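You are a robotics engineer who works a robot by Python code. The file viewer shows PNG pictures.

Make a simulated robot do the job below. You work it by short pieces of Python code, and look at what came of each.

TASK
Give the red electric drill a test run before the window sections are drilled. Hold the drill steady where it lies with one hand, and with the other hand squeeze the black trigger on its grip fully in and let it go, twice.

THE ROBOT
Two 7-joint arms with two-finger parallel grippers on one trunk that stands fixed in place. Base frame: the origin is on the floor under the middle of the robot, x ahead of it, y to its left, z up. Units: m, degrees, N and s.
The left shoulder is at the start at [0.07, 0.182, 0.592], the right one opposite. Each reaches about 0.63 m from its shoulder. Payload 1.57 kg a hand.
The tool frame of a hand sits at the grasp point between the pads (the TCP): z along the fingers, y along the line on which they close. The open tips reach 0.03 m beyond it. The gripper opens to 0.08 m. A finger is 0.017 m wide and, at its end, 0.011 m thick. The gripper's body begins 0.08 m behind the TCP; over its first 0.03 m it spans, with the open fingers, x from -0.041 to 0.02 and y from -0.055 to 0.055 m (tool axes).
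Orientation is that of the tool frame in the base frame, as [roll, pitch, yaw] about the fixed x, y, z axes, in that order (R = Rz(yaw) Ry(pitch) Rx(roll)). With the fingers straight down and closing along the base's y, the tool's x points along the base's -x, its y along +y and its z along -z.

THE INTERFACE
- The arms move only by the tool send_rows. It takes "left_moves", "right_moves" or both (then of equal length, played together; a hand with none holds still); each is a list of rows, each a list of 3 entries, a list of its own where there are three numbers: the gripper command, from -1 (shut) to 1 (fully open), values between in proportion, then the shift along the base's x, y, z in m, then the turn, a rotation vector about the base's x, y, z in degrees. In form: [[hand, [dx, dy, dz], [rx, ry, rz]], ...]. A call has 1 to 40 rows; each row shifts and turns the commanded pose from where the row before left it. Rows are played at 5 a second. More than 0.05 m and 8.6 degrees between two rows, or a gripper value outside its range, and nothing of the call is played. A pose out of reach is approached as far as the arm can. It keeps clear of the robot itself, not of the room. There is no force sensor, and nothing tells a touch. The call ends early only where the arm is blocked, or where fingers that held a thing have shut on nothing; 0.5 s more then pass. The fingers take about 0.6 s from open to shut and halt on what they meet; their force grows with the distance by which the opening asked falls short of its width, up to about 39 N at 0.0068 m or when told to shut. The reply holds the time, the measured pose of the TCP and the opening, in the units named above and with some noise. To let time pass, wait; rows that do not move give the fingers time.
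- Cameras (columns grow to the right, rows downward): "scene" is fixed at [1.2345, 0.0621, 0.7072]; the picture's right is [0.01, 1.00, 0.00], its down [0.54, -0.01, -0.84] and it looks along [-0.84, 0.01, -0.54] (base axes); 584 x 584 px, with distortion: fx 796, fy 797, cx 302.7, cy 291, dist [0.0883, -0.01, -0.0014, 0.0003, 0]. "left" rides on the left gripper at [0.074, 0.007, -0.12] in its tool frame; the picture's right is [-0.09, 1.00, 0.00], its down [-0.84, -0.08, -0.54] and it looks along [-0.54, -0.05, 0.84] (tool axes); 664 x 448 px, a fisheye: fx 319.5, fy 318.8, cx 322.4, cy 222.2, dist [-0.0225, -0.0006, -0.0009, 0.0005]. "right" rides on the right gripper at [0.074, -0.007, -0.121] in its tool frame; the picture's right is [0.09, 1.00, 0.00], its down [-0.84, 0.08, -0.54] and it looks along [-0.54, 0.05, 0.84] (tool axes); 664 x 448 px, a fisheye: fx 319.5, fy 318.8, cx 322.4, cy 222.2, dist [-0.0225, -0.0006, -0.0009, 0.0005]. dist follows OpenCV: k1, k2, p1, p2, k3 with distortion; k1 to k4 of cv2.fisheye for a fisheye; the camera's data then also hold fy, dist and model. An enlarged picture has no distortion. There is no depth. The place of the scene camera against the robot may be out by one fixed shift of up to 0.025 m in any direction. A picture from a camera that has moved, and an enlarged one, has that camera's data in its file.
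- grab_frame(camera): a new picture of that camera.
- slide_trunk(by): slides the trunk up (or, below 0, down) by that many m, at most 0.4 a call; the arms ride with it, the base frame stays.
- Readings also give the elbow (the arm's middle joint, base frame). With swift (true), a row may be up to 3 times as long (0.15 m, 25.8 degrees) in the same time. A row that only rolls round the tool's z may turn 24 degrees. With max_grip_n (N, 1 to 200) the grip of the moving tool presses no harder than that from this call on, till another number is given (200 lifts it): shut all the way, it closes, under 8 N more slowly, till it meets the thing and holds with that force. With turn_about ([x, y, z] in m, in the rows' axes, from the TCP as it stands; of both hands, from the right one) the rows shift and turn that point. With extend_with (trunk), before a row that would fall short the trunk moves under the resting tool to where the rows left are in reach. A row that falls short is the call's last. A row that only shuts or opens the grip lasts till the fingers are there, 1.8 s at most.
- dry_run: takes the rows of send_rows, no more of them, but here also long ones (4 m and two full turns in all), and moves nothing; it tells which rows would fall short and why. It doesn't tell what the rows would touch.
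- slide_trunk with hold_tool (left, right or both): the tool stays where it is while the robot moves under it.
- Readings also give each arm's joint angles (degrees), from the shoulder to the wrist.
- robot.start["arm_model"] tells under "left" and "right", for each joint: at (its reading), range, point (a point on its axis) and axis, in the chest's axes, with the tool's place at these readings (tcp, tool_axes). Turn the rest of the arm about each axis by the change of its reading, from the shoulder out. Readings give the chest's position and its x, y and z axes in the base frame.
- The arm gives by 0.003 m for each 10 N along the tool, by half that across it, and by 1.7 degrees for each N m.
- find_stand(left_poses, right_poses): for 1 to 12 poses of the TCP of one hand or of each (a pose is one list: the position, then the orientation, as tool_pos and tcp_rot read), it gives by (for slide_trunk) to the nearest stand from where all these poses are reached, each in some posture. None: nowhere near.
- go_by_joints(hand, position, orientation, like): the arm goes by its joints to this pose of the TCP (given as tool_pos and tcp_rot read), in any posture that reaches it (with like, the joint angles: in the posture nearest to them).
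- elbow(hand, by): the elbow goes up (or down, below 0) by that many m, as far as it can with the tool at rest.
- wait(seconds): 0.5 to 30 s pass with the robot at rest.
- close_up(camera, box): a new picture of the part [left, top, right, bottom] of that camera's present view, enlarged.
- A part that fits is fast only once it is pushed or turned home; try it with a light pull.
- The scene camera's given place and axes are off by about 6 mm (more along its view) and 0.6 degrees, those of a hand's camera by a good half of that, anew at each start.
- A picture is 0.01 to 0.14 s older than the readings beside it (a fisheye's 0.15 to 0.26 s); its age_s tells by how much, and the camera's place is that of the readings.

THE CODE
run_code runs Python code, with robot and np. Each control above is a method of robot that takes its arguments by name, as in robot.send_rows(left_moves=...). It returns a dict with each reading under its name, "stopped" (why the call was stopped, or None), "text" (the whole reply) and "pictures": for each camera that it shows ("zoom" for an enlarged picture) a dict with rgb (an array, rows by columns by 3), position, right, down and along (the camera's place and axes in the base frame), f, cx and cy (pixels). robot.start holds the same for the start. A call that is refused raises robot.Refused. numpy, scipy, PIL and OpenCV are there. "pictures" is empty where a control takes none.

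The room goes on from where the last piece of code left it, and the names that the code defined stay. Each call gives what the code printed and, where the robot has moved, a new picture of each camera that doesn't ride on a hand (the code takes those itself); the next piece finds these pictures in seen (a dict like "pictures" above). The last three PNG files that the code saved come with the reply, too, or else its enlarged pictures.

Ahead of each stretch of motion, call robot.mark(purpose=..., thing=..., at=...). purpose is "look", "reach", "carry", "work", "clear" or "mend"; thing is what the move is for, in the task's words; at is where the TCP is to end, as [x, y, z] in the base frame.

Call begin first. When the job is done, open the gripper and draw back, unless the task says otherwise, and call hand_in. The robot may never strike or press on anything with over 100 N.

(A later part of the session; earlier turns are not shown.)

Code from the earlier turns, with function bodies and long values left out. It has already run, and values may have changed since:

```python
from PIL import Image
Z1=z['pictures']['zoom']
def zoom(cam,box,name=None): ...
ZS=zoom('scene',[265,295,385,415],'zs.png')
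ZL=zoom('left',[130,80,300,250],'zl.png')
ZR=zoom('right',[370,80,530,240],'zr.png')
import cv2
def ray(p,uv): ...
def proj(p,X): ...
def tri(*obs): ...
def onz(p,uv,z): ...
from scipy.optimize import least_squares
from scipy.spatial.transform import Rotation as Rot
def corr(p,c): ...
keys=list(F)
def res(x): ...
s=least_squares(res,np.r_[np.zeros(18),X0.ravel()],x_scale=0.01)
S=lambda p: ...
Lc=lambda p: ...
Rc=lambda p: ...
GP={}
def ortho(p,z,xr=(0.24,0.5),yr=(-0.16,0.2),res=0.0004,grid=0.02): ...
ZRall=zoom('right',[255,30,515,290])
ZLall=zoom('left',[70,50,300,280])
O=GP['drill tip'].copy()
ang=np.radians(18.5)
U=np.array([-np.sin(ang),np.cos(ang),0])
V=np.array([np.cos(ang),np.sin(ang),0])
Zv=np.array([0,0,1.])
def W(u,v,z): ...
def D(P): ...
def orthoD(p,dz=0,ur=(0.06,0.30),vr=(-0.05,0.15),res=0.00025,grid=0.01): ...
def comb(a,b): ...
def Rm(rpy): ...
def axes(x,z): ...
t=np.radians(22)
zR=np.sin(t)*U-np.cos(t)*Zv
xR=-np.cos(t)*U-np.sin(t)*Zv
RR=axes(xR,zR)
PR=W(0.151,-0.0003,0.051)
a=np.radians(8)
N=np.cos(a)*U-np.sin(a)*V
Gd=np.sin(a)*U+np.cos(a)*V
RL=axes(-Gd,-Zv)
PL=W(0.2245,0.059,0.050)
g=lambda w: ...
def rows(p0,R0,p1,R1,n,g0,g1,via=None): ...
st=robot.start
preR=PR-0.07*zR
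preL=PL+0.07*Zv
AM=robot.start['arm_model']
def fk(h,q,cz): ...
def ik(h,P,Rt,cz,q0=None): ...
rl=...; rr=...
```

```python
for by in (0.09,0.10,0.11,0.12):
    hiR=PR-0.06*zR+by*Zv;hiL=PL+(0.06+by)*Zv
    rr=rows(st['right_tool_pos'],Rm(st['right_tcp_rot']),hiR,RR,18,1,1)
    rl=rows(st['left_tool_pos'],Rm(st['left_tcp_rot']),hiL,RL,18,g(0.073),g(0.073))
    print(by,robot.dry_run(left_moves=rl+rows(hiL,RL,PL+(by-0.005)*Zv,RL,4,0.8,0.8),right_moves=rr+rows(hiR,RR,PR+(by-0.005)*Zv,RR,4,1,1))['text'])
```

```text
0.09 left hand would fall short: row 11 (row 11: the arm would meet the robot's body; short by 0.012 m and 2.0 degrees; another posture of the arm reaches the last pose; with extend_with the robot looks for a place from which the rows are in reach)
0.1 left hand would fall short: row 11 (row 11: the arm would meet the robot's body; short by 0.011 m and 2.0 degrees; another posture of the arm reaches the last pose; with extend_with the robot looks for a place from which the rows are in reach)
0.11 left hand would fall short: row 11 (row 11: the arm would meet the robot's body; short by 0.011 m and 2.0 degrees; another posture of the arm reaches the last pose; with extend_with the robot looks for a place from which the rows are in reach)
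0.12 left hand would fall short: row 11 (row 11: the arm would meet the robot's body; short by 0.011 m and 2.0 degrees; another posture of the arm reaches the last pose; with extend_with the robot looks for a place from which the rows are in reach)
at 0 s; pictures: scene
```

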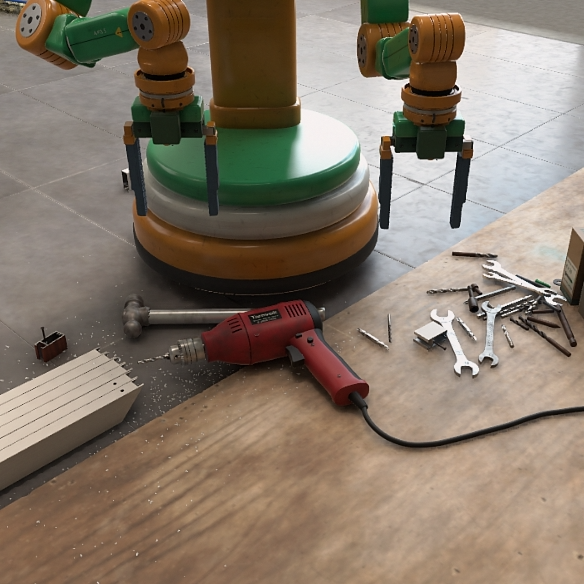

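```python
by=0.09
hiR=PR-0.06*zR+by*Zv;hiL=PL+(0.06+by)*Zv
for n in (10,14,18):
  for via in (None,[0.38,0.2,0.21],[0.40,0.16,0.21],[0.35,0.16,0.195]):
    rl=rows(st['left_tool_pos'],Rm(st['left_tcp_rot']),hiL,RL,n,g(0.073),g(0.073),via=via)
    print(n,via,robot.dry_run(left_moves=rl+rows(hiL,RL,PL+(by-0.005)*Zv,RL,4,0.8,0.8))['text'])
```

```text
10 None left hand would fall short: row 6 (row 6: the arm would meet the robot's body; short by 0.009 m and 2.0 degrees; another posture of the arm reaches the last pose; with extend_with the robot looks for a place from which the rows are in reach)
10 [0.38, 0.2, 0.21] left hand would fall short: row 7 (row 7: the arm would meet the robot's body; short by 0.01 m and 1.0 degrees; another posture of the arm reaches the last pose; with extend_with the robot looks for a place from which the rows are in reach)
10 [0.4, 0.16, 0.21] left hand would fall short: row 8 (row 8: the arm would meet the robot's body; short by 0.015 m and 3.0 degrees; another posture of the arm reaches the last pose; with extend_with the robot looks for a place from which the rows are in reach)
10 [0.35, 0.16, 0.195] left hand would fall short: row 7 (row 7: the arm would meet the robot's body; short by 0.009 m and 2.0 degrees; another posture of the arm reaches the last pose; with extend_with the robot looks for a place from which the rows are in reach)
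14 None every row is in reach
14 [0.38, 0.2, 0.21] every row is in reach
14 [0.4, 0.16, 0.21] left hand would fall short: row 12 (row 12: the arm would meet the robot's body; short by 0.01 m and 2.0 degrees; another posture of the arm reaches the last pose; with extend_with the robot looks for a place from which the rows are in reach)
14 [0.35, 0.16, 0.195] every row is in reach
18 None left hand would fall short: row 11 (row 11: the arm would meet the robot's body; short by 0.012 m and 2.0 degrees; another posture of the arm reaches the last pose; with extend_with the robot looks for a place from which the rows are in reach)
18 [0.38, 0.2, 0.21] left hand would fall short: row 14 (row 14: the arm would meet the robot's body; short by 0.01 m and 1.0 degrees; another posture of the arm reaches the last pose; with extend_with the robot looks for a place from which the rows are in reach)
18 [0.4, 0.16, 0.21] left hand would fall short: row 13 (row 13: the arm would meet the robot's body; short by 0.01 m and 2.0 degrees; another posture of the arm reaches the last pose; with extend_with the robot looks for a place from which the rows are in reach)
18 [0.35, 0.16, 0.195] left hand would fall short: row 12 (row 12: the arm would meet the robot's body; short by 0.01 m and 2.0 degrees; another posture of the arm reaches the last pose; with extend_with the robot looks for a place from which the rows are in reach)
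at 0 s; pictures: scene
```

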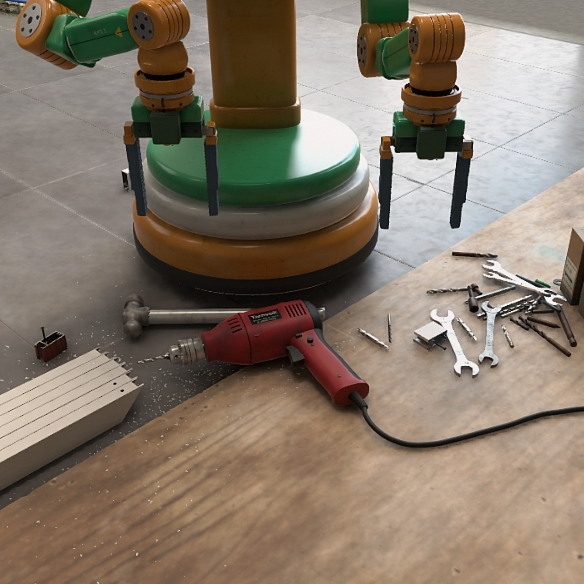

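```python
robot.mark(purpose='reach',thing='red electric drill',at=PR.tolist())
st=robot.slide_trunk(by=-0.10);print(st['text'])
preR=PR-0.07*zR; preL=PL+0.06*Zv
for n in (17,18,19,20):
  rr=rows(st['right_tool_pos'],Rm(st['right_tcp_rot']),preR,RR,n,1,1)
  print(n,'R',max(np.linalg.norm(r[2]) for r in rr),robot.dry_run(right_moves=rr+rows(preR,RR,PR,RR,4,1,1))['text'])
  for via in (None,[0.38,0.2,0.12],[0.35,0.16,0.11]):
    rl=rows(st['left_tool_pos'],Rm(st['left_tcp_rot']),preL,RL,n,g(0.073),g(0.073),via=via)
    print(n,via,robot.dry_run(left_moves=rl+rows(preL,RL,PL,RL,4,0.8,0.8),right_moves=rr+rows(preR,RR,PR,RR,4,1,1))['text'])
```

```text
clock: 1.8
left_tool_pos: [0.3234, 0.2292, 0.1365]
left_tcp_rot: [179.9, -0.2, 180.0]
left_width: 0.0798
left_joint angles: [11.3, 2.2, 10.2, 103.8, 0.2, -115.3, -10.3]
left_elbow: [0.1329, 0.1945, 0.2833]
right_tool_pos: [0.3175, -0.0853, 0.1569]
right_tcp_rot: [-180.0, 0.0, 179.9]
right_width: 0.08
right_joint angles: [31.9, 19.6, -50.2, 104.3, 38.2, -108.3, 55.6]
right_elbow: [0.1922, -0.2388, 0.3211]
trunk travel left (down, up): [-0.13, 0.81]
chest position: [0.0011, 0.0, 0.492]
chest axes: [[1.0, 0.0, -0.0021], [0.0, 1.0, -0.0004], [0.0021, 0.0004, 1.0]]
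17 R 8.574491652342335 every row is in reach
17 None left hand would fall short: row 11 (row 11: the arm would meet the robot's body; short by 0.012 m and 2.0 degrees; another posture of the arm reaches the last pose; with extend_with the robot looks for a place from which the rows are in reach)
17 [0.38, 0.2, 0.12] left hand would fall short: row 15 (row 15: the arm would meet the robot's body; short by 0.011 m and 1.0 degrees; another posture of the arm reaches the last pose; with extend_with the robot looks for a place from which the rows are in reach)
17 [0.35, 0.16, 0.11] left hand would fall short: row 11 (row 11: the arm would meet the robot's body; short by 0.009 m and 1.0 degrees; another posture of the arm reaches the last pose; with extend_with the robot looks for a place from which the rows are in reach)
18 R 8.08046649846423 every row is in reach
18 None left hand would fall short: row 11 (row 11: the arm would meet the robot's body; short by 0.011 m and 2.0 degrees; another posture of the arm reaches the last pose; with extend_with the robot looks for a place from which the rows are in reach)
18 [0.38, 0.2, 0.12] left hand would fall short: row 13 (row 13: the arm would meet the robot's body; short by 0.009 m and 1.0 degrees; another posture of the arm reaches the last pose; with extend_with the robot looks for a place from which the rows are in reach)
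18 [0.35, 0.16, 0.11] left hand would fall short: row 11 (row 11: the arm would meet the robot's body; short by 0.01 m and 2.0 degrees; another posture of the arm reaches the last pose; with extend_with the robot looks for a place from which the rows are in reach)
19 R 7.67321335631836 every row is in reach
19 None left hand would fall short: row 13 (row 13: the arm would meet the robot's body; short by 0.01 m and 2.0 degrees; another posture of the arm reaches the last pose; with extend_with the robot looks for a place from which the rows are in reach)
19 [0.38, 0.2, 0.12] left hand would fall short: row 14 (row 14: the arm would meet the robot's body; short by 0.011 m and 2.0 degrees; another posture of the arm reaches the last pose; with extend_with the robot looks for a place from which the rows are in reach)
19 [0.35, 0.16, 0.11] left hand would fall short: row 11 (row 11: the arm would meet the robot's body; short by 0.011 m and 2.0 degrees; another posture of the arm reaches the last pose; with extend_with the robot looks for a place from which the rows are in reach)
20 R 7.276616782502412 every row is in reach
20 None left hand would fall short: row 12 (row 12: the arm would meet the robot's body; short by 0.01 m and 2.0 degrees; another posture of the arm reaches the last pose; with extend_with the robot looks for a place from which the rows are in reach)
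20 [0.38, 0.2, 0.12] left hand would fall short: row 14 (row 14: the arm would meet the robot's body; short by 0.01 m and 2.0 degrees; another posture of the arm reaches the last pose; with extend_with the robot looks for a place from which the rows are in reach)
20 [0.35, 0.16, 0.11] left hand would fall short: row 13 (row 13: the arm would meet the robot's body; short by 0.01 m and 2.0 degrees; another posture of the arm reaches the last pose; with extend_with the robot looks for a place from which the rows are in reach)
at 2 s; pictures: scene
```

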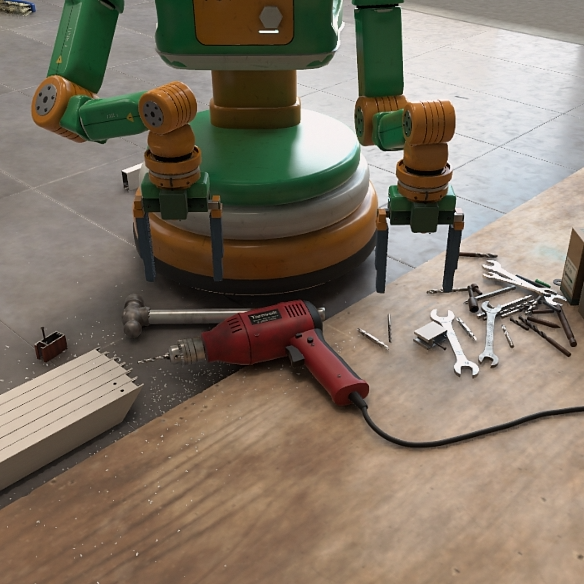

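```python
R1=robot.grab_frame(camera='right')['pictures']['right'];L1=robot.grab_frame(camera='left')['pictures']['left']
def boxof(p,pts,m=8):
    uv=proj(p,np.array(pts));lo=uv.min(0)-m;hi=uv.max(0)+m;c=(lo+hi)/2;r=(hi-lo).max()/2
    H,Wd=p['rgb'].shape[:2]
    return [int(max(0,c[0]-r)),int(max(0,c[1]-r)),int(min(Wd,c[0]+r)),int(min(H,c[1]+r))]
robot.mark(purpose='reach',thing='red electric drill',at=PR.tolist())
rr=rows(st['right_tool_pos'],Rm(st['right_tcp_rot']),preR,RR,18,1,1,via=preR-0.035*zR)
st=robot.send_rows(right_moves=rr);print(st['text'])
R2=robot.grab_frame(camera='right')['pictures']['right'];L2=robot.grab_frame(camera='left')['pictures']['left']
Image.fromarray(R2['rgb']).save('a.png');Image.fromarray(L2['rgb']).save('b.png')
ZR4=zoom('right',[200,70,460,330],'c.png')
print(preR,D(st['right_tool_pos']))
```

```text
clock: 6.0
left_tool_pos: [0.3233, 0.2292, 0.1361]
left_tcp_rot: [179.9, -0.2, 180.0]
left_width: 0.0798
left_joint angles: [11.2, 2.2, 10.2, 103.8, 0.2, -115.3, -10.3]
left_elbow: [0.1338, 0.1945, 0.2811]
right_tool_pos: [0.346, -0.0265, 0.1139]
right_tcp_rot: [-179.8, 22.0, -71.6]
right_width: 0.08
right_joint angles: [44.2, 20.1, -65.4, 75.1, 67.6, -73.4, -64.7]
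right_elbow: [0.2268, -0.2372, 0.3485]
right joints allow a turn about the tool's z of: [260.0, -110.0]
trunk travel left (down, up): [-0.13, 0.81]
chest position: [0.0013, 0.0, 0.4917]
chest axes: [[1.0, 0.0, -0.0023], [0.0, 1.0, -0.0004], [0.0023, 0.0004, 1.0]]
{'position': array([ 0.3879, -0.1307,  0.1986]), 'right': array([-0.9163, -0.3991, -0.0351]), 'down': array([-0.2565,  0.5171,  0.8166]), 'along': array([-0.3077,  0.7572, -0.5761]), 'f': 696.8, 'cx': 309.6, 'cy': 395.8, 'age_s': 0.254} (664, 664, 3)
[ 0.3466 -0.0282  0.1159] [ 0.1266 -0.0004  0.1139]
at 6 s; pictures: scene, a.png, b.png, c.png
```

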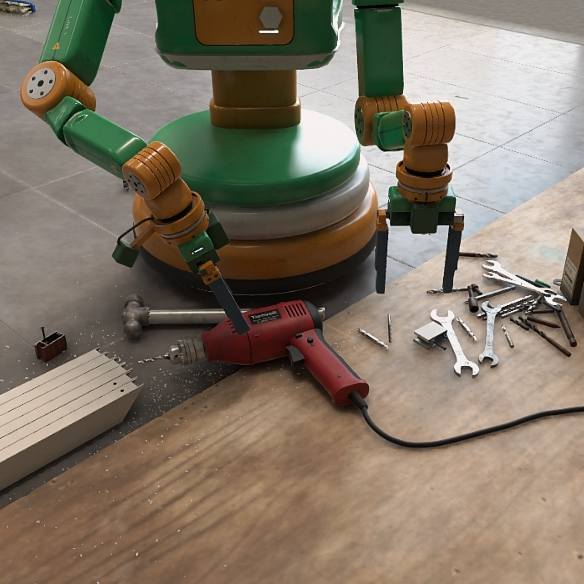

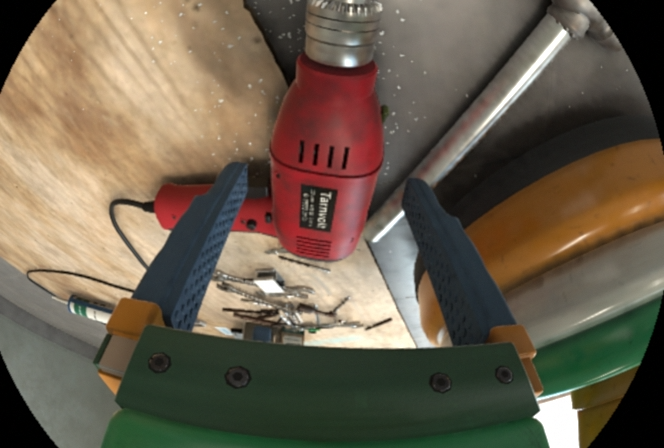

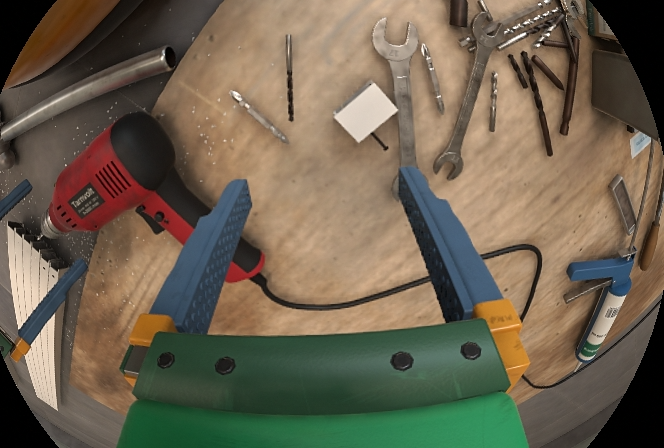

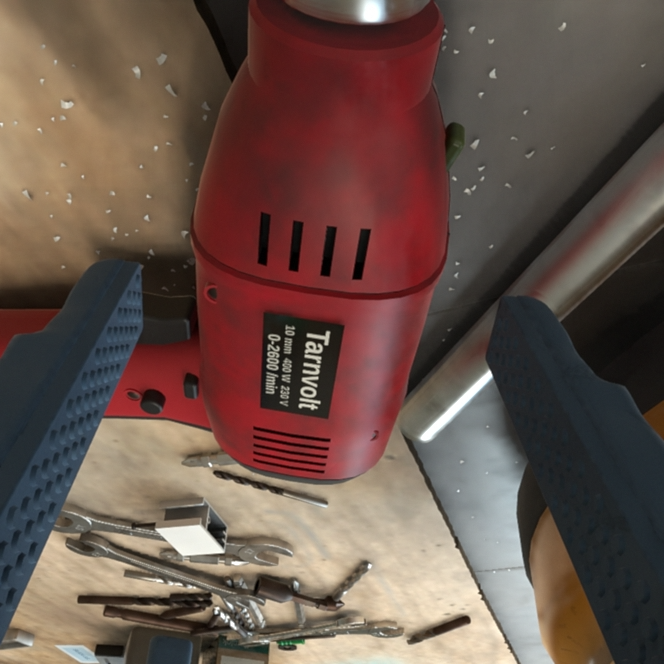

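```python
Pt=np.array(st['right_tool_pos']);Rt=Rm(st['right_tcp_rot'])
for nm,p in (('raw',ZR4),('cor',Rc(ZR4))):
    print(nm,[D(onz(p,uv,z)) for uv,z in (((191,232),0.044),((449,250),0.05))])
    for uv in ((141,265),(502,297)):
        o,d=ray(p,uv);o=Rt.inv().apply(o-Pt);d=Rt.inv().apply(d);print('  tip',o+d*(0.03-o[2])/d[2])
    print('  label',proj(p,[GP['label TL'],GP['label BL'],GP['screw low'],W(0.2276,0.0512,0.0577)]))
```

```text
raw [array([0.1557, 0.034 , 0.044 ]), array([ 0.1482, -0.0398,  0.05  ])]
  tip [ 0.0073 -0.0392  0.03  ]
  tip [0.0072 0.0453 0.03  ]
  label [[332.9959 326.0165]
 [254.867  313.6377]
 [204.6274 294.556 ]
 [148.456  404.6981]]
cor [array([0.1558, 0.035 , 0.044 ]), array([ 0.1482, -0.0378,  0.05  ])]
  tip [ 0.0074 -0.0397  0.03  ]
  tip [0.0074 0.0431 0.03  ]
  label [[338.3784 327.7812]
 [259.0864 315.1059]
 [208.1582 295.6447]
 [151.2    406.5817]]
at 6 s; pictures: none, as the robot has not moved
```

```python
PR=W(0.150,-0.0002,0.0525)
robot.mark(purpose='reach',thing='red electric drill',at=PR.tolist())
st=robot.send_rows(right_moves=rows(st['right_tool_pos'],RR,PR,RR,7,1,1));print(st['stopped'],D(st['right_tool_pos']),st['right_tcp_rot'])
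if st['stopped'] is None and np.linalg.norm(np.array(st['right_tool_pos'])-PR)<0.004:
    robot.mark(purpose='work',thing='hold the red electric drill steady',at=PR.tolist())
    st=robot.send_rows(right_moves=[[-1,[0,0,0],[0,0,0]]])
print(st['text'])
R3=robot.grab_frame(camera='right')['pictures']['right']
Image.fromarray(R3['rgb']).save('a.png')
Z2=zoom('scene',[120,240,400,460],'b.png')
ZL4=zoom('left',[60,100,230,270],'c.png')
```

```text
None [ 0.1496 -0.      0.052 ] [-179.9, 22.0, -71.6]
clock: 8.7
left_tool_pos: [0.3233, 0.2292, 0.136]
left_tcp_rot: [179.9, -0.2, 180.0]
left_width: 0.0798
left_joint angles: [11.2, 2.2, 10.2, 103.8, 0.2, -115.2, -10.3]
left_elbow: [0.1338, 0.1945, 0.2811]
right_tool_pos: [0.3388, -0.0047, 0.0517]
right_tcp_rot: [179.9, 22.0, -71.6]
right_width: 0.0714
right_joint angles: [40.4, 8.8, -67.5, 53.7, 65.4, -63.0, -74.3]
right_elbow: [0.2194, -0.1928, 0.332]
right joints allow a turn about the tool's z of: [260.0, -100.0]
trunk travel left (down, up): [-0.13, 0.81]
chest position: [0.0011, 0.0001, 0.4917]
chest axes: [[1.0, 0.0, -0.0021], [0.0, 1.0, -0.0006], [0.0021, 0.0006, 1.0]]
{'position': array([1.2345, 0.0621, 0.7072]), 'right': array([0.0105, 0.9999, 0.    ]), 'down': array([ 0.5365, -0.0056, -0.8439]), 'along': array([-0.8438,  0.0089, -0.5365]), 'f': 1666.4, 'cx': 380.6, 'cy': 169.1, 'age_s': 0.075} (584, 584, 3)
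{'position': array([0.25  , 0.2377, 0.2584]), 'right': array([0.0913, 0.9959, 0.0009]), 'down': array([ 0.8382, -0.0773,  0.5399]), 'along': array([ 0.5378, -0.0486, -0.8417]), 'f': 736.1, 'cx': 884.5, 'cy': 463.1, 'age_s': 0.214} (664, 664, 3)
at 9 s; pictures: scene, a.png, b.png, c.png
```

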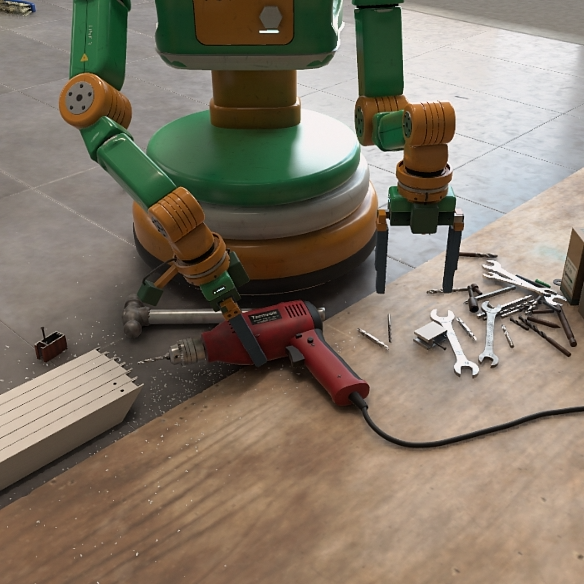

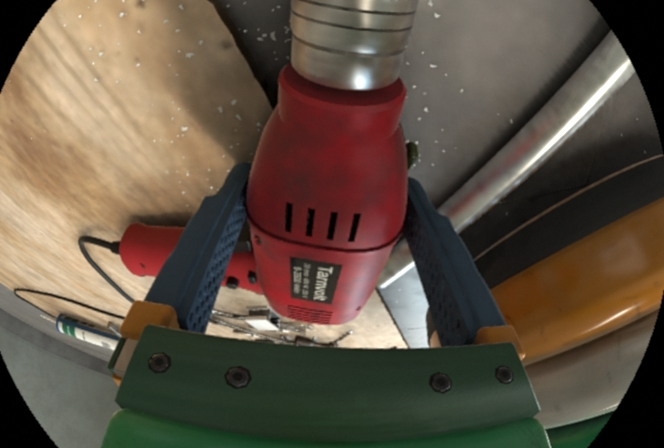

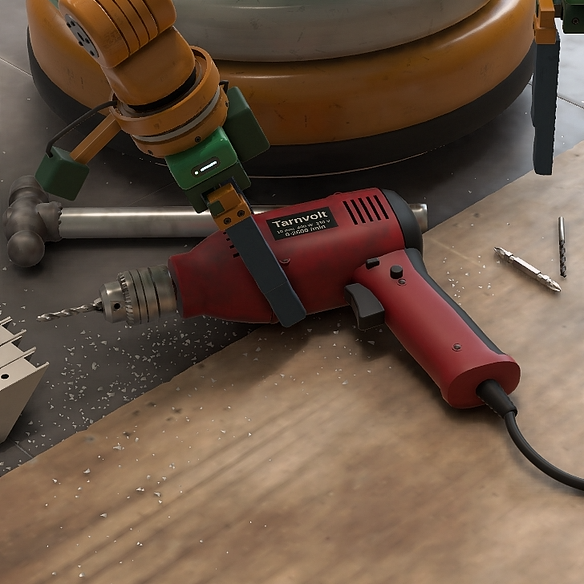

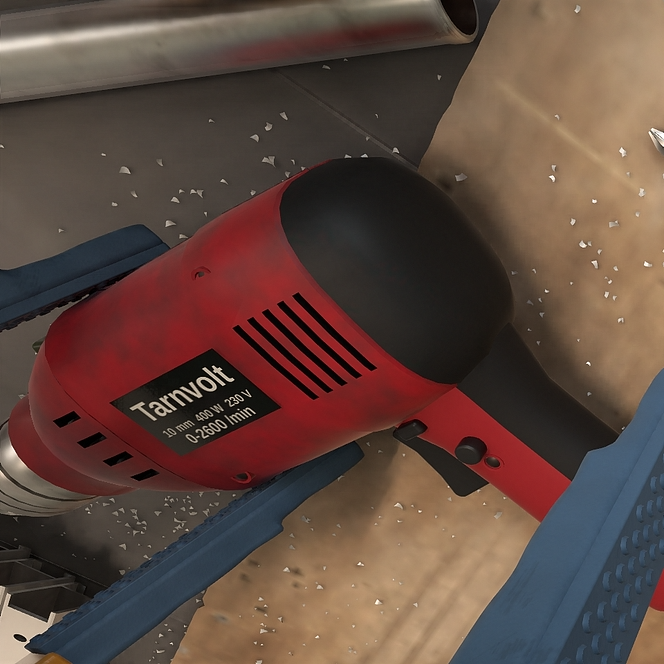

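```python
preL=PL+0.06*Zv
for n in (9,10,11,12,13,14,15,16):
  for via in (None,[0.38,0.2,0.12],[0.35,0.16,0.11]):
    rl=rows(st['left_tool_pos'],Rm(st['left_tcp_rot']),preL,RL,n,g(0.072),g(0.072),via=via)
    print(n,via,robot.dry_run(left_moves=rl+rows(preL,RL,PL,RL,6,0.8,0.8))['text'][:110])
q0=np.array(st['left_joint angles'])
q1,e=ik('left',preL,RL,0.4917,[33,3,-35,75,20,-95,58]);print(q1,e)
for k in np.linspace(0,1,9):
    p,R,pts=fk('left',q0+(q1-q0)*k,0.4917);print(D(p),Rot.from_matrix(R).as_euler('xyz',degrees=True).round(1),pts[3])
```

```text
9 None left hand would fall short: row 5 (row 5: the arm would meet the robot's body; short by 0.009 m and 1.0 degree
9 [0.38, 0.2, 0.12] left hand would fall short: row 7 (row 7: the arm would meet the robot's body; short by 0.02 m and 3.0 degrees
9 [0.35, 0.16, 0.11] left hand would fall short: row 6 (row 6: the arm would meet the robot's body; short by 0.02 m and 4.0 degrees
10 None left hand would fall short: row 6 (row 6: the arm would meet the robot's body; short by 0.01 m and 2.0 degrees
10 [0.38, 0.2, 0.12] left hand would fall short: row 7 (row 7: the arm would meet the robot's body; short by 0.011 m and 2.0 degree
10 [0.35, 0.16, 0.11] left hand would fall short: row 7 (row 7: the arm would meet the robot's body; short by 0.019 m and 3.0 degree
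11 None left hand would fall short: row 7 (row 7: the arm would meet the robot's body; short by 0.009 m and 2.0 degree
11 [0.38, 0.2, 0.12] left hand would fall short: row 8 (row 8: the arm would meet the robot's body; short by 0.01 m and 1.0 degrees
11 [0.35, 0.16, 0.11] every row is in reach
12 None every row is in reach
12 [0.38, 0.2, 0.12] left hand would fall short: row 10 (row 10: the arm would meet the robot's body; short by 0.017 m and 2.0 degr
12 [0.35, 0.16, 0.11] every row is in reach
13 None every row is in reach
13 [0.38, 0.2, 0.12] every row is in reach
13 [0.35, 0.16, 0.11] every row is in reach
14 None every row is in reach
14 [0.38, 0.2, 0.12] every row is in reach
14 [0.35, 0.16, 0.11] every row is in reach
15 None every row is in reach
15 [0.38, 0.2, 0.12] every row is in reach
15 [0.35, 0.16, 0.11] every row is in reach
16 None left hand would fall short: row 11 (row 11: the arm would meet the robot's body; short by 0.011 m and 2.0 degr
16 [0.38, 0.2, 0.12] every row is in reach
16 [0.35, 0.16, 0.11] left hand would fall short: row 11 (row 11: the arm would meet the robot's body; short by 0.009 m and 2.0 degr
[ 30.1349   4.6411 -34.903   75.3021  20.4494 -98.1922  58.9602] 0.0002129514381050491
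[0.3762 0.0596 0.1382] [-180.     0.1 -180. ] [0.1344 0.1946 0.2822]
[0.3483 0.0674 0.137 ] [-178.9    1.  -177.7] [0.1433 0.1936 0.2851]
[0.322  0.072  0.1355] [-178.     1.5 -175.2] [0.1519 0.1926 0.2883]
[0.2979 0.0737 0.1335] [-177.3    1.5 -172.5] [0.1601 0.1916 0.2917]
[0.2765 0.073  0.1308] [-177.     1.3 -169.4] [0.168  0.1906 0.2954]
[0.2582 0.0706 0.1271] [-177.     0.9 -166. ] [0.1755 0.1896 0.2993]
[0.2433 0.067  0.1224] [-177.6    0.4 -162.3] [0.1827 0.1887 0.3034]
[0.232  0.0629 0.1166] [-178.6    0.  -158.1] [0.1896 0.1879 0.3077]
[0.2245 0.059  0.11  ] [ 180.    -0.  -153.5] [0.1961 0.1872 0.3121]
at 9 s; pictures: scene
```

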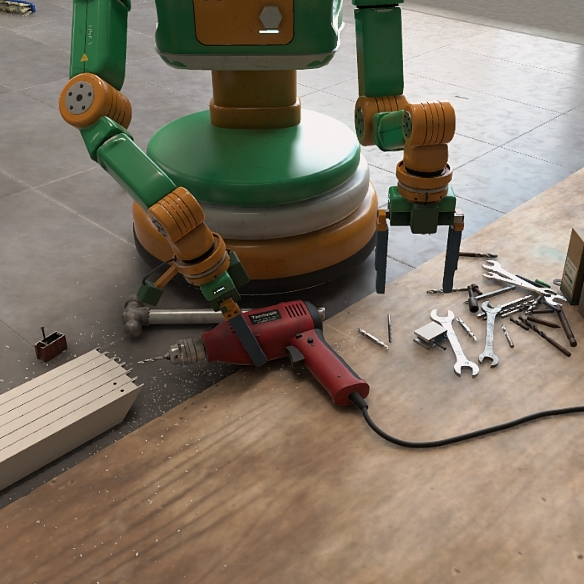

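```python
robot.mark(purpose='reach',thing='black trigger on the drill grip',at=PL.tolist())
st=robot.go_by_joints(hand='left',position=preL.tolist(),orientation=RL.as_euler('xyz',degrees=True).tolist(),like=q1.tolist());print(st['text'])
print(D(st['left_tool_pos']))
L3=robot.grab_frame(camera='left')['pictures']['left'];Image.fromarray(L3['rgb']).save('a.png')
ZL5=zoom('left',[220,50,430,260],'b.png')
Z3=zoom('scene',[200,220,400,420],'c.png')
```

```text
clock: 10.3
left_tool_pos: [0.371, 0.086, 0.1097]
left_tcp_rot: [-179.9, -0.2, -153.7]
left_width: 0.0798
left_joint angles: [29.6, 4.0, -33.6, 75.4, 19.2, -98.3, 57.8]
left_elbow: [0.1948, 0.1873, 0.3131]
right_tool_pos: [0.3389, -0.0047, 0.0517]
right_tcp_rot: [179.9, 22.0, -71.6]
right_width: 0.0714
right_joint angles: [40.4, 8.6, -67.5, 53.3, 65.4, -62.8, -74.5]
right_elbow: [0.2181, -0.1935, 0.3332]
trunk travel left (down, up): [-0.13, 0.81]
chest position: [-0.0006, 0.0005, 0.4928]
chest axes: [[1.0, 0.0, -0.0024], [0.0, 1.0, -0.0001], [0.0024, 0.0001, 1.0]]
[0.2254 0.059  0.1097]
{'position': array([0.303 , 0.06  , 0.2308]), 'right': array([-0.3597,  0.9331, -0.0018]), 'down': array([0.785 , 0.3036, 0.54  ]), 'along': array([ 0.5044,  0.1928, -0.8416]), 'f': 861.1, 'cx': 323.0, 'cy': 551.9, 'age_s': 0.214} (664, 664, 3)
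{'position': array([1.2345, 0.0621, 0.7072]), 'right': array([0.0105, 0.9999, 0.    ]), 'down': array([ 0.5365, -0.0056, -0.8439]), 'along': array([-0.8438,  0.0089, -0.5365]), 'f': 2327.3, 'cx': 299.8, 'cy': 207.4, 'age_s': 0.107} (584, 584, 3)
at 10 s; pictures: scene, a.png, b.png, c.png
```

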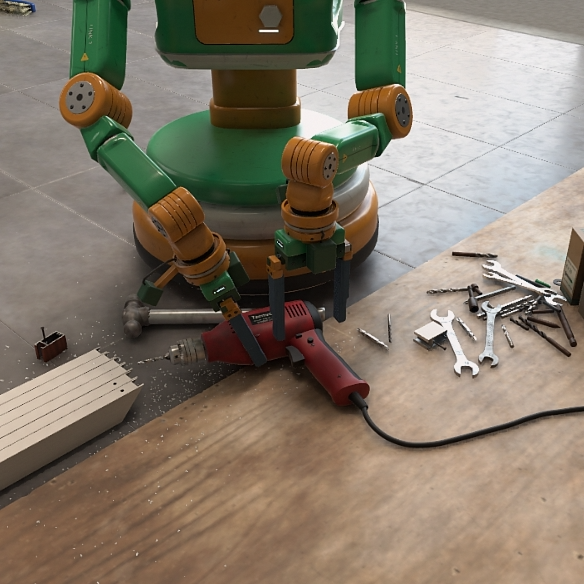

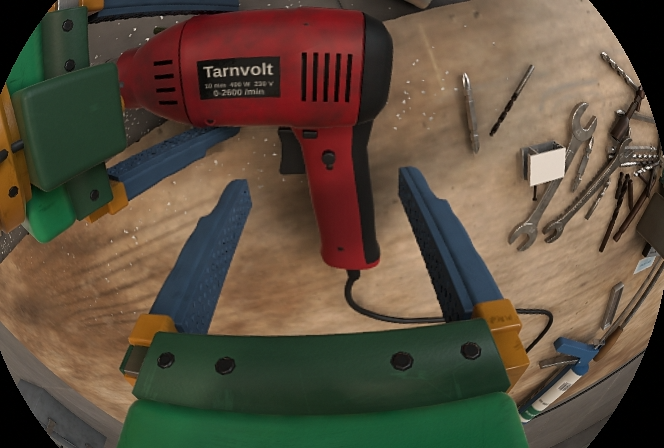

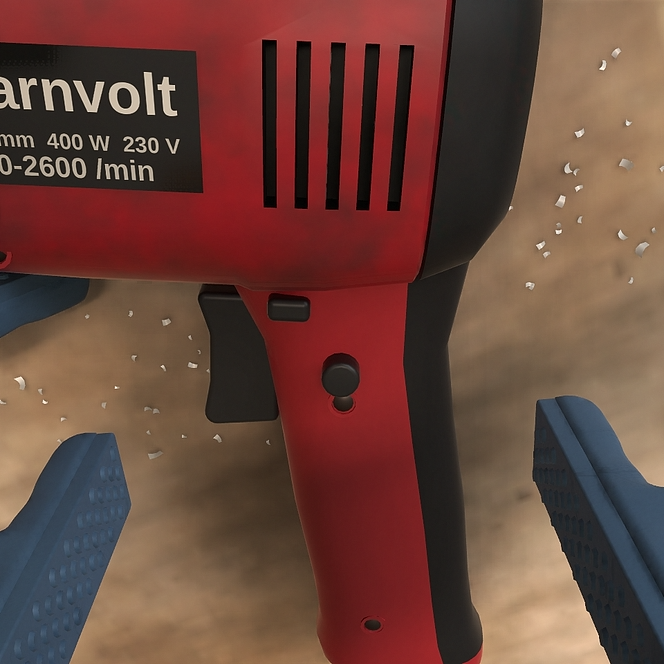

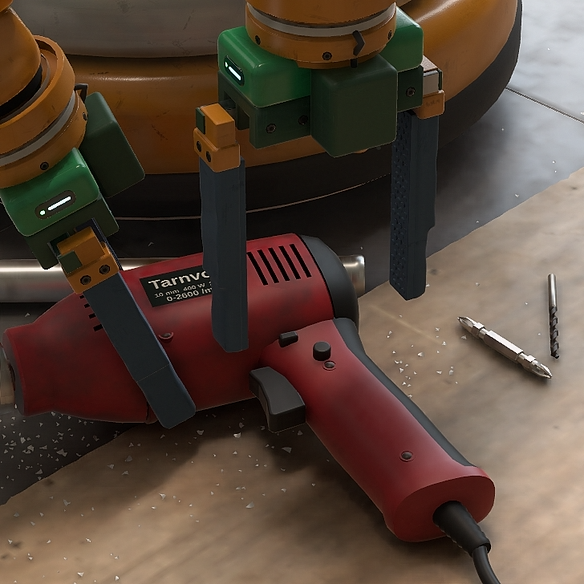

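```python
Pt=np.array(st['left_tool_pos']);Rt=Rm(st['left_tcp_rot'])
T=lambda P:Rt.inv().apply(P-Pt)
for nm,p in (('raw',ZL5),('cor',Lc(ZL5))):
    print(nm)
    for k,uv,z in (('trig tip',(205,416),0.040),('trig low edge',(212,423),0.041),('trig concave',(210,350),0.042),('trig up',(198,296),0.043),('grip front at trig low',(278,418),0.041),('grip front mid',(266,345),0.042),('back1',(447,350),0.036),('back2',(451,400),0.035),('back3',(456,440),0.034)):
        P=onz(p,uv,z);print('  ',k,D(P),T(P))
    for uv in ((114,434),(538,401),(131,505),(533,480)):
        o,d=ray(p,uv);o=T(o);d=Rt.inv().apply(d);print('  tip',o+d*(0.03-o[2])/d[2])
```

```text
raw
   trig tip [0.1975 0.0714 0.04  ] [-0.0087 -0.0291  0.0697]
   trig low edge [0.1993 0.0726 0.041 ] [-0.0102 -0.0276  0.0687]
   trig concave [0.1994 0.0542 0.042 ] [ 0.008  -0.025   0.0678]
   trig up [0.1972 0.0418 0.043 ] [ 0.0206 -0.0254  0.0668]
   grip front at trig low [0.215  0.0706 0.041 ] [-0.0103 -0.0117  0.0687]
   grip front mid [0.2121 0.0525 0.042 ] [ 0.0081 -0.0122  0.0677]
   back1 [0.254  0.0539 0.036 ] [0.001  0.0292 0.0737]
   back2 [0.2566 0.0666 0.035 ] [-0.012   0.0301  0.0746]
   back3 [0.2594 0.0777 0.034 ] [-0.0233  0.0313  0.0756]
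  tip [ 0.0062 -0.0397  0.03  ]
  tip [0.0057 0.041  0.03  ]
  tip [-0.0095 -0.0397  0.03  ]
  tip [-0.0111  0.0407  0.03  ]
cor
   trig tip [0.1946 0.072  0.04  ] [-0.0089 -0.0321  0.0697]
   trig low edge [0.1964 0.0733 0.041 ] [-0.0104 -0.0305  0.0687]
   trig concave [0.1965 0.0546 0.042 ] [ 0.0081 -0.0279  0.0678]
   trig up [0.1943 0.042  0.043 ] [ 0.0209 -0.0283  0.0668]
   grip front at trig low [0.2124 0.0712 0.041 ] [-0.0105 -0.0144  0.0687]
   grip front mid [0.2094 0.0528 0.042 ] [ 0.0081 -0.0149  0.0678]
   back1 [0.2519 0.0541 0.036 ] [0.001  0.0271 0.0737]
   back2 [0.2546 0.0671 0.035 ] [-0.0122  0.028   0.0746]
   back3 [0.2574 0.0783 0.034 ] [-0.0237  0.0293  0.0756]
  tip [ 0.006  -0.0429  0.03  ]
  tip [0.0055 0.0394 0.03  ]
  tip [-0.01  -0.043  0.03 ]
  tip [-0.0116  0.0391  0.03  ]
at 10 s; pictures: none, as the robot has not moved
```

```python
PL=Pt+Rt.apply([-0.0015,-0.0006,0]);PL[2]=0.051
print(D(PL))
robot.mark(purpose='reach',thing='black trigger on the drill grip',at=PL.tolist())
rl=rows(Pt,RL,PL,RL,6,g(0.069),g(0.069))
dr=robot.dry_run(left_moves=rl)['text'];print(dr)
if 'every row' in dr:
    st=robot.send_rows(left_moves=rl);print(st['text']);print(D(st['left_tool_pos']))
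    ZL6=zoom('left',[220,80,430,290],'a.png')
    Z4=zoom('scene',[130,240,370,420],'b.png')
    ZR5=zoom('right',[240,0,460,220],'c.png')
```

```text
[0.225  0.0606 0.051 ]
every row is in reach
clock: 11.9
left_tool_pos: [0.3728, 0.0858, 0.0507]
left_tcp_rot: [180.0, -0.2, -153.7]
left_width: 0.069
left_joint angles: [30.5, 0.5, -34.6, 55.0, 17.3, -81.2, 54.1]
left_elbow: [0.1947, 0.1708, 0.3149]
right_tool_pos: [0.3391, -0.0047, 0.0517]
right_tcp_rot: [179.9, 21.9, -71.6]
right_width: 0.0714
right_joint angles: [40.4, 8.6, -67.5, 53.3, 65.3, -62.9, -74.3]
right_elbow: [0.2197, -0.1934, 0.3319]
left joints allow a turn about the tool's z of: [250.0, -120.0]
trunk travel left (down, up): [-0.13, 0.81]
chest position: [-0.0005, 0.0004, 0.4928]
chest axes: [[1.0, 0.0, -0.0025], [0.0, 1.0, -0.0001], [0.0025, 0.0001, 1.0]]
[0.2246 0.0607 0.0507]
{'position': array([0.3046, 0.0596, 0.172 ]), 'right': array([-0.3584,  0.9336,  0.0023]), 'down': array([0.7863, 0.3005, 0.5399]), 'along': array([ 0.5033,  0.1952, -0.8418]), 'f': 897.0, 'cx': 322.9, 'cy': 456.5, 'age_s': 0.199} (664, 664, 3)
{'position': array([1.2345, 0.0621, 0.7072]), 'right': array([0.0105, 0.9999, 0.    ]), 'down': array([ 0.5365, -0.0056, -0.8439]), 'along': array([-0.8438,  0.0089, -0.5365]), 'f': 1943.2, 'cx': 419.9, 'cy': 197.2, 'age_s': 0.126} (584, 584, 3)
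{'position': array([ 0.3808, -0.1101,  0.1385]), 'right': array([-0.9161, -0.3998, -0.031 ]), 'down': array([-0.2547,  0.5205,  0.815 ]), 'along': array([-0.3097,  0.7545, -0.5786]), 'f': 715.2, 'cx': 241.6, 'cy': 668.6, 'age_s': 0.227} (664, 664, 3)
at 12 s; pictures: scene, a.png, b.png, c.png
```

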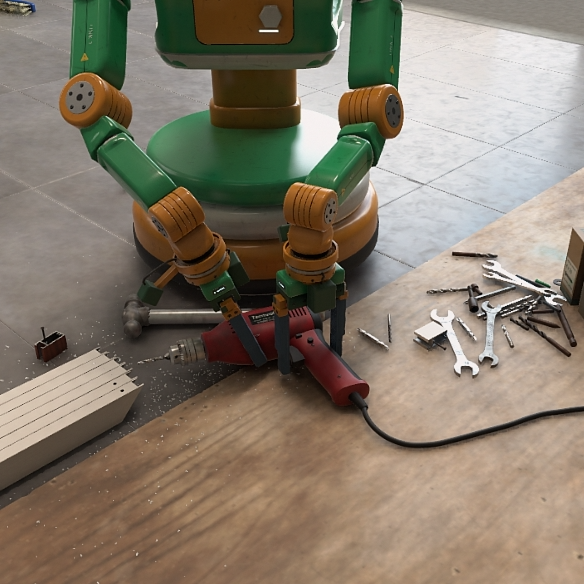

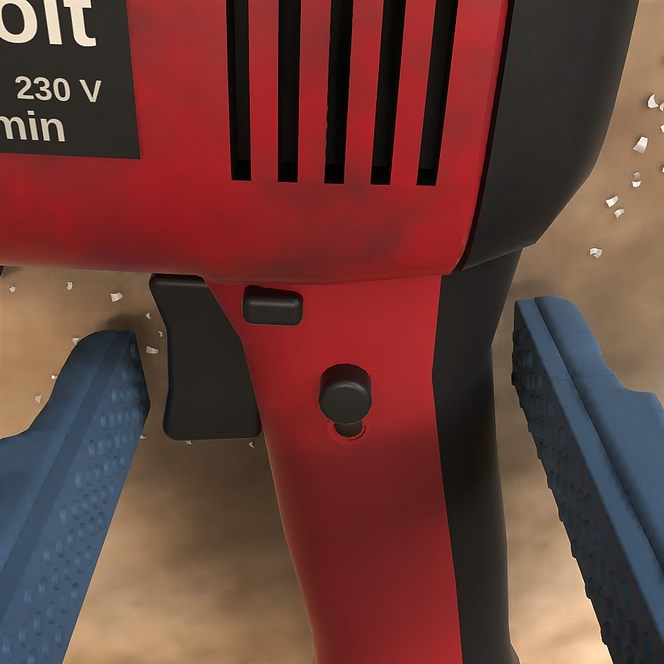

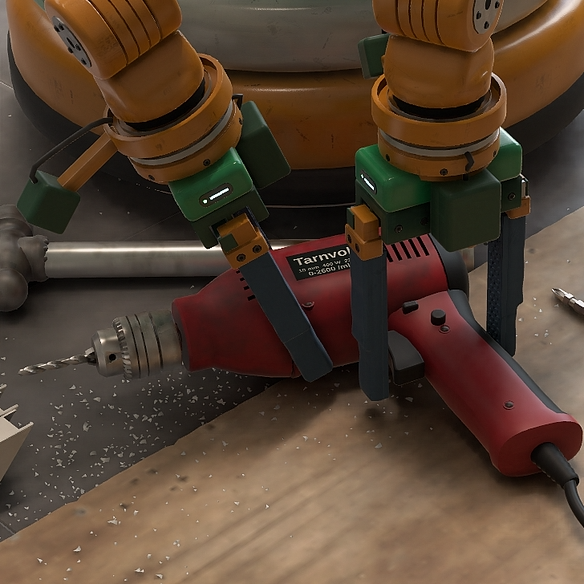

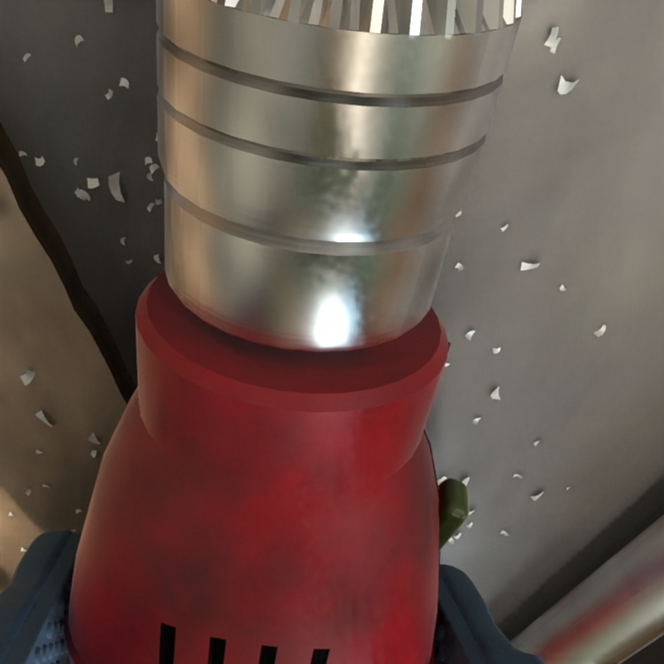

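```python
z3=[0,0,0]
sq=[[g(0.064),(N*0.0003).tolist(),z3],[g(0.059),(N*0.0005).tolist(),z3],[g(0.054),(N*0.0016).tolist(),z3],[g(0.049),(N*0.0016).tolist(),z3],[-1,(N*0.0008).tolist(),z3],[-1,z3,z3]]
robot.mark(purpose='work',thing='squeeze the black trigger fully in, first time',at=(PL+N*0.0048).tolist())
st=robot.send_rows(left_moves=sq)
ZL7=robot.close_up(camera='left',box=[220,80,430,290])['pictures']['zoom']
Z5=robot.close_up(camera='scene',box=[130,240,370,420])['pictures']['zoom']
ZR6=robot.close_up(camera='right',box=[240,0,460,220])['pictures']['zoom']
for p,n in ((ZL7,'a'),(Z5,'b'),(ZR6,'c')): Image.fromarray(p['rgb']).save(n+'.png')
print(st['text']);print(D(st['left_tool_pos']))
```

```text
clock: 13.8
left_tool_pos: [0.3712, 0.0891, 0.0514]
left_tcp_rot: [179.9, -0.1, -153.1]
left_width: 0.0519
left_joint angles: [29.7, 1.2, -34.4, 56.4, 17.3, -81.5, 54.5]
left_elbow: [0.1953, 0.1745, 0.313]
right_tool_pos: [0.3391, -0.005, 0.0517]
right_tcp_rot: [179.9, 21.9, -71.7]
right_width: 0.0714
right_joint angles: [40.4, 8.6, -67.5, 53.4, 65.3, -62.8, -74.3]
right_elbow: [0.2168, -0.1928, 0.3321]
left joints allow a turn about the tool's z of: [250.0, -120.0]
trunk travel left (down, up): [-0.13, 0.81]
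chest position: [-0.0006, 0.0004, 0.4928]
chest axes: [[1.0, -0.0001, -0.0024], [0.0001, 1.0, -0.0001], [0.0024, 0.0001, 1.0]]
[0.2282 0.0602 0.0514]
at 14 s; pictures: scene, a.png, b.png, c.png
```

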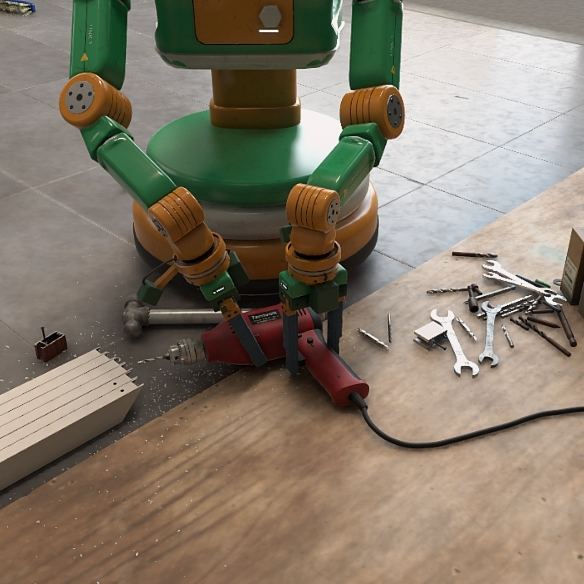

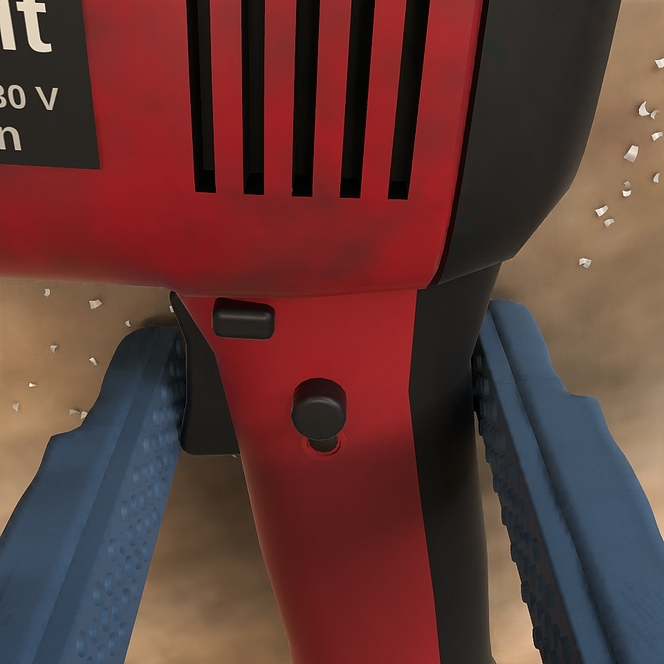

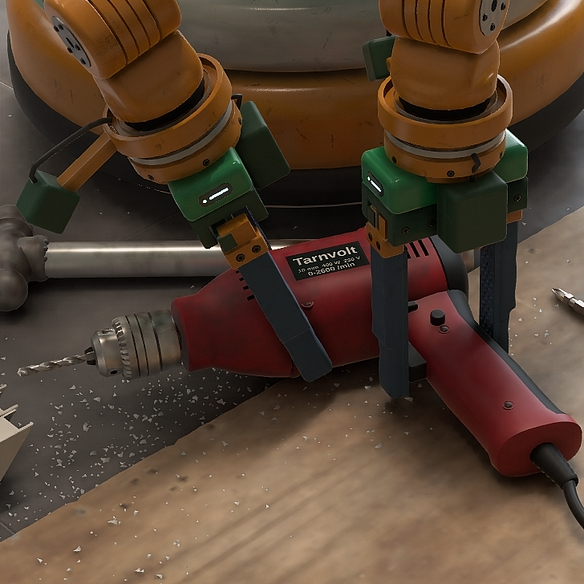

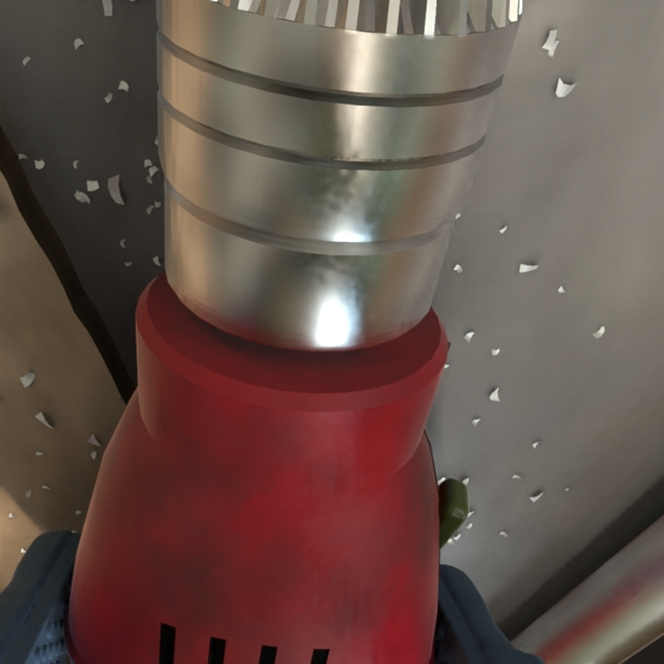

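```python
ZL8=robot.close_up(camera='left',box=[250,160,330,240])['pictures']['zoom']
Z6=robot.close_up(camera='scene',box=[265,310,355,400])['pictures']['zoom']
Zc=[robot.close_up(camera='scene',box=[130,310,220,400])['pictures']['zoom']['rgb'][140:440] for i in range(2)]
for p,n in ((ZL8,'a'),(Z6,'b')): Image.fromarray((255*(p['rgb']/255.)**0.6).astype(np.uint8)).save(n+'.png')
Image.fromarray(np.vstack(Zc)).save('c.png')
for p,tip,up,sl in ((ZL6,(163,428),(149,284),(273,308)),(ZL7,(181,443),(170,296),(243,321))):
    print(D(onz(p,tip,0.040)),D(onz(p,up,0.043)),D(onz(p,sl,0.0578)))
```

```text
[0.1978 0.0676 0.04  ] [0.1975 0.0403 0.043 ] [0.217  0.037  0.0578]
[0.205  0.0704 0.04  ] [0.2047 0.0422 0.043 ] [0.2169 0.0391 0.0578]
at 16 s; pictures: a.png, b.png, c.png
```

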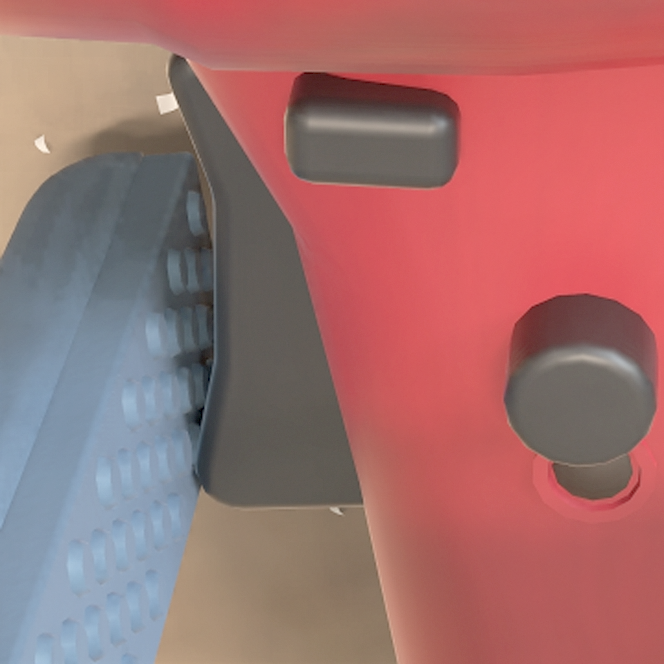

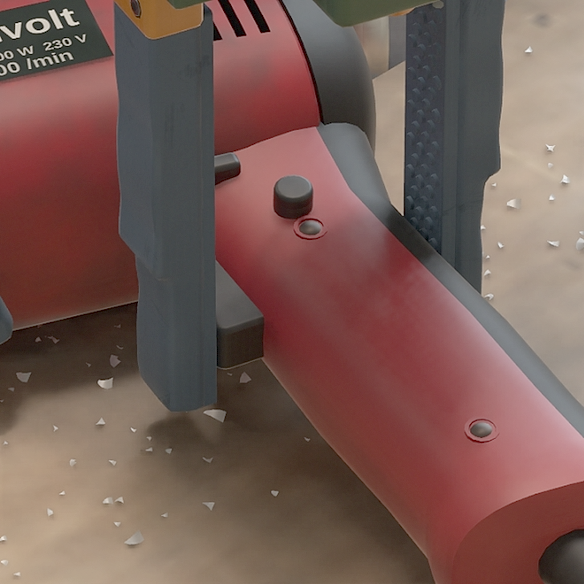

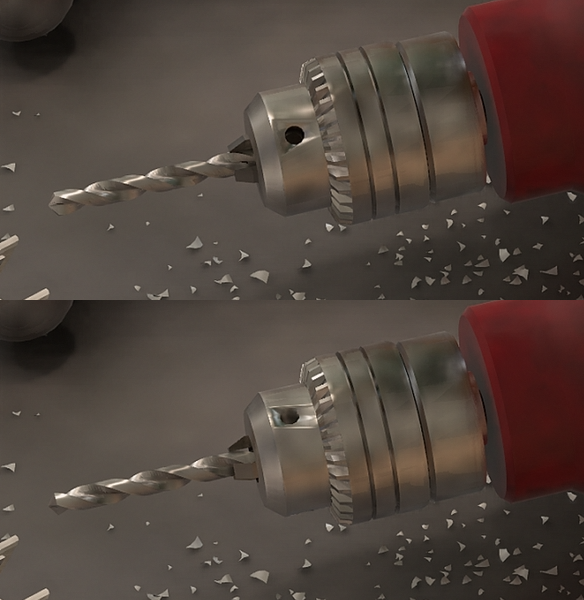

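```python
rel=[[g(0.058),(-N*0.003).tolist(),z3],[g(0.069),(-N*0.0013).tolist(),z3],[g(0.069),z3,z3]]
robot.mark(purpose='work',thing='let the black trigger go, first time',at=PL.tolist())
st=robot.send_rows(left_moves=rel)
print(st['stopped'],st['clock'],st['left_width'],st['right_width'],D(st['left_tool_pos']))
ZL9=robot.close_up(camera='left',box=[220,80,430,290])['pictures']['zoom']
Zc=[robot.close_up(camera='scene',box=[130,310,220,400])['pictures']['zoom']['rgb'][140:440] for i in range(2)]
Image.fromarray(ZL9['rgb']).save('a.png');Image.fromarray(np.vstack(Zc)).save('c.png')
```

```text
None 17.4 0.0691 0.0714 [0.2231 0.0603 0.0518]
at 17 s; pictures: scene, a.png, c.png
```

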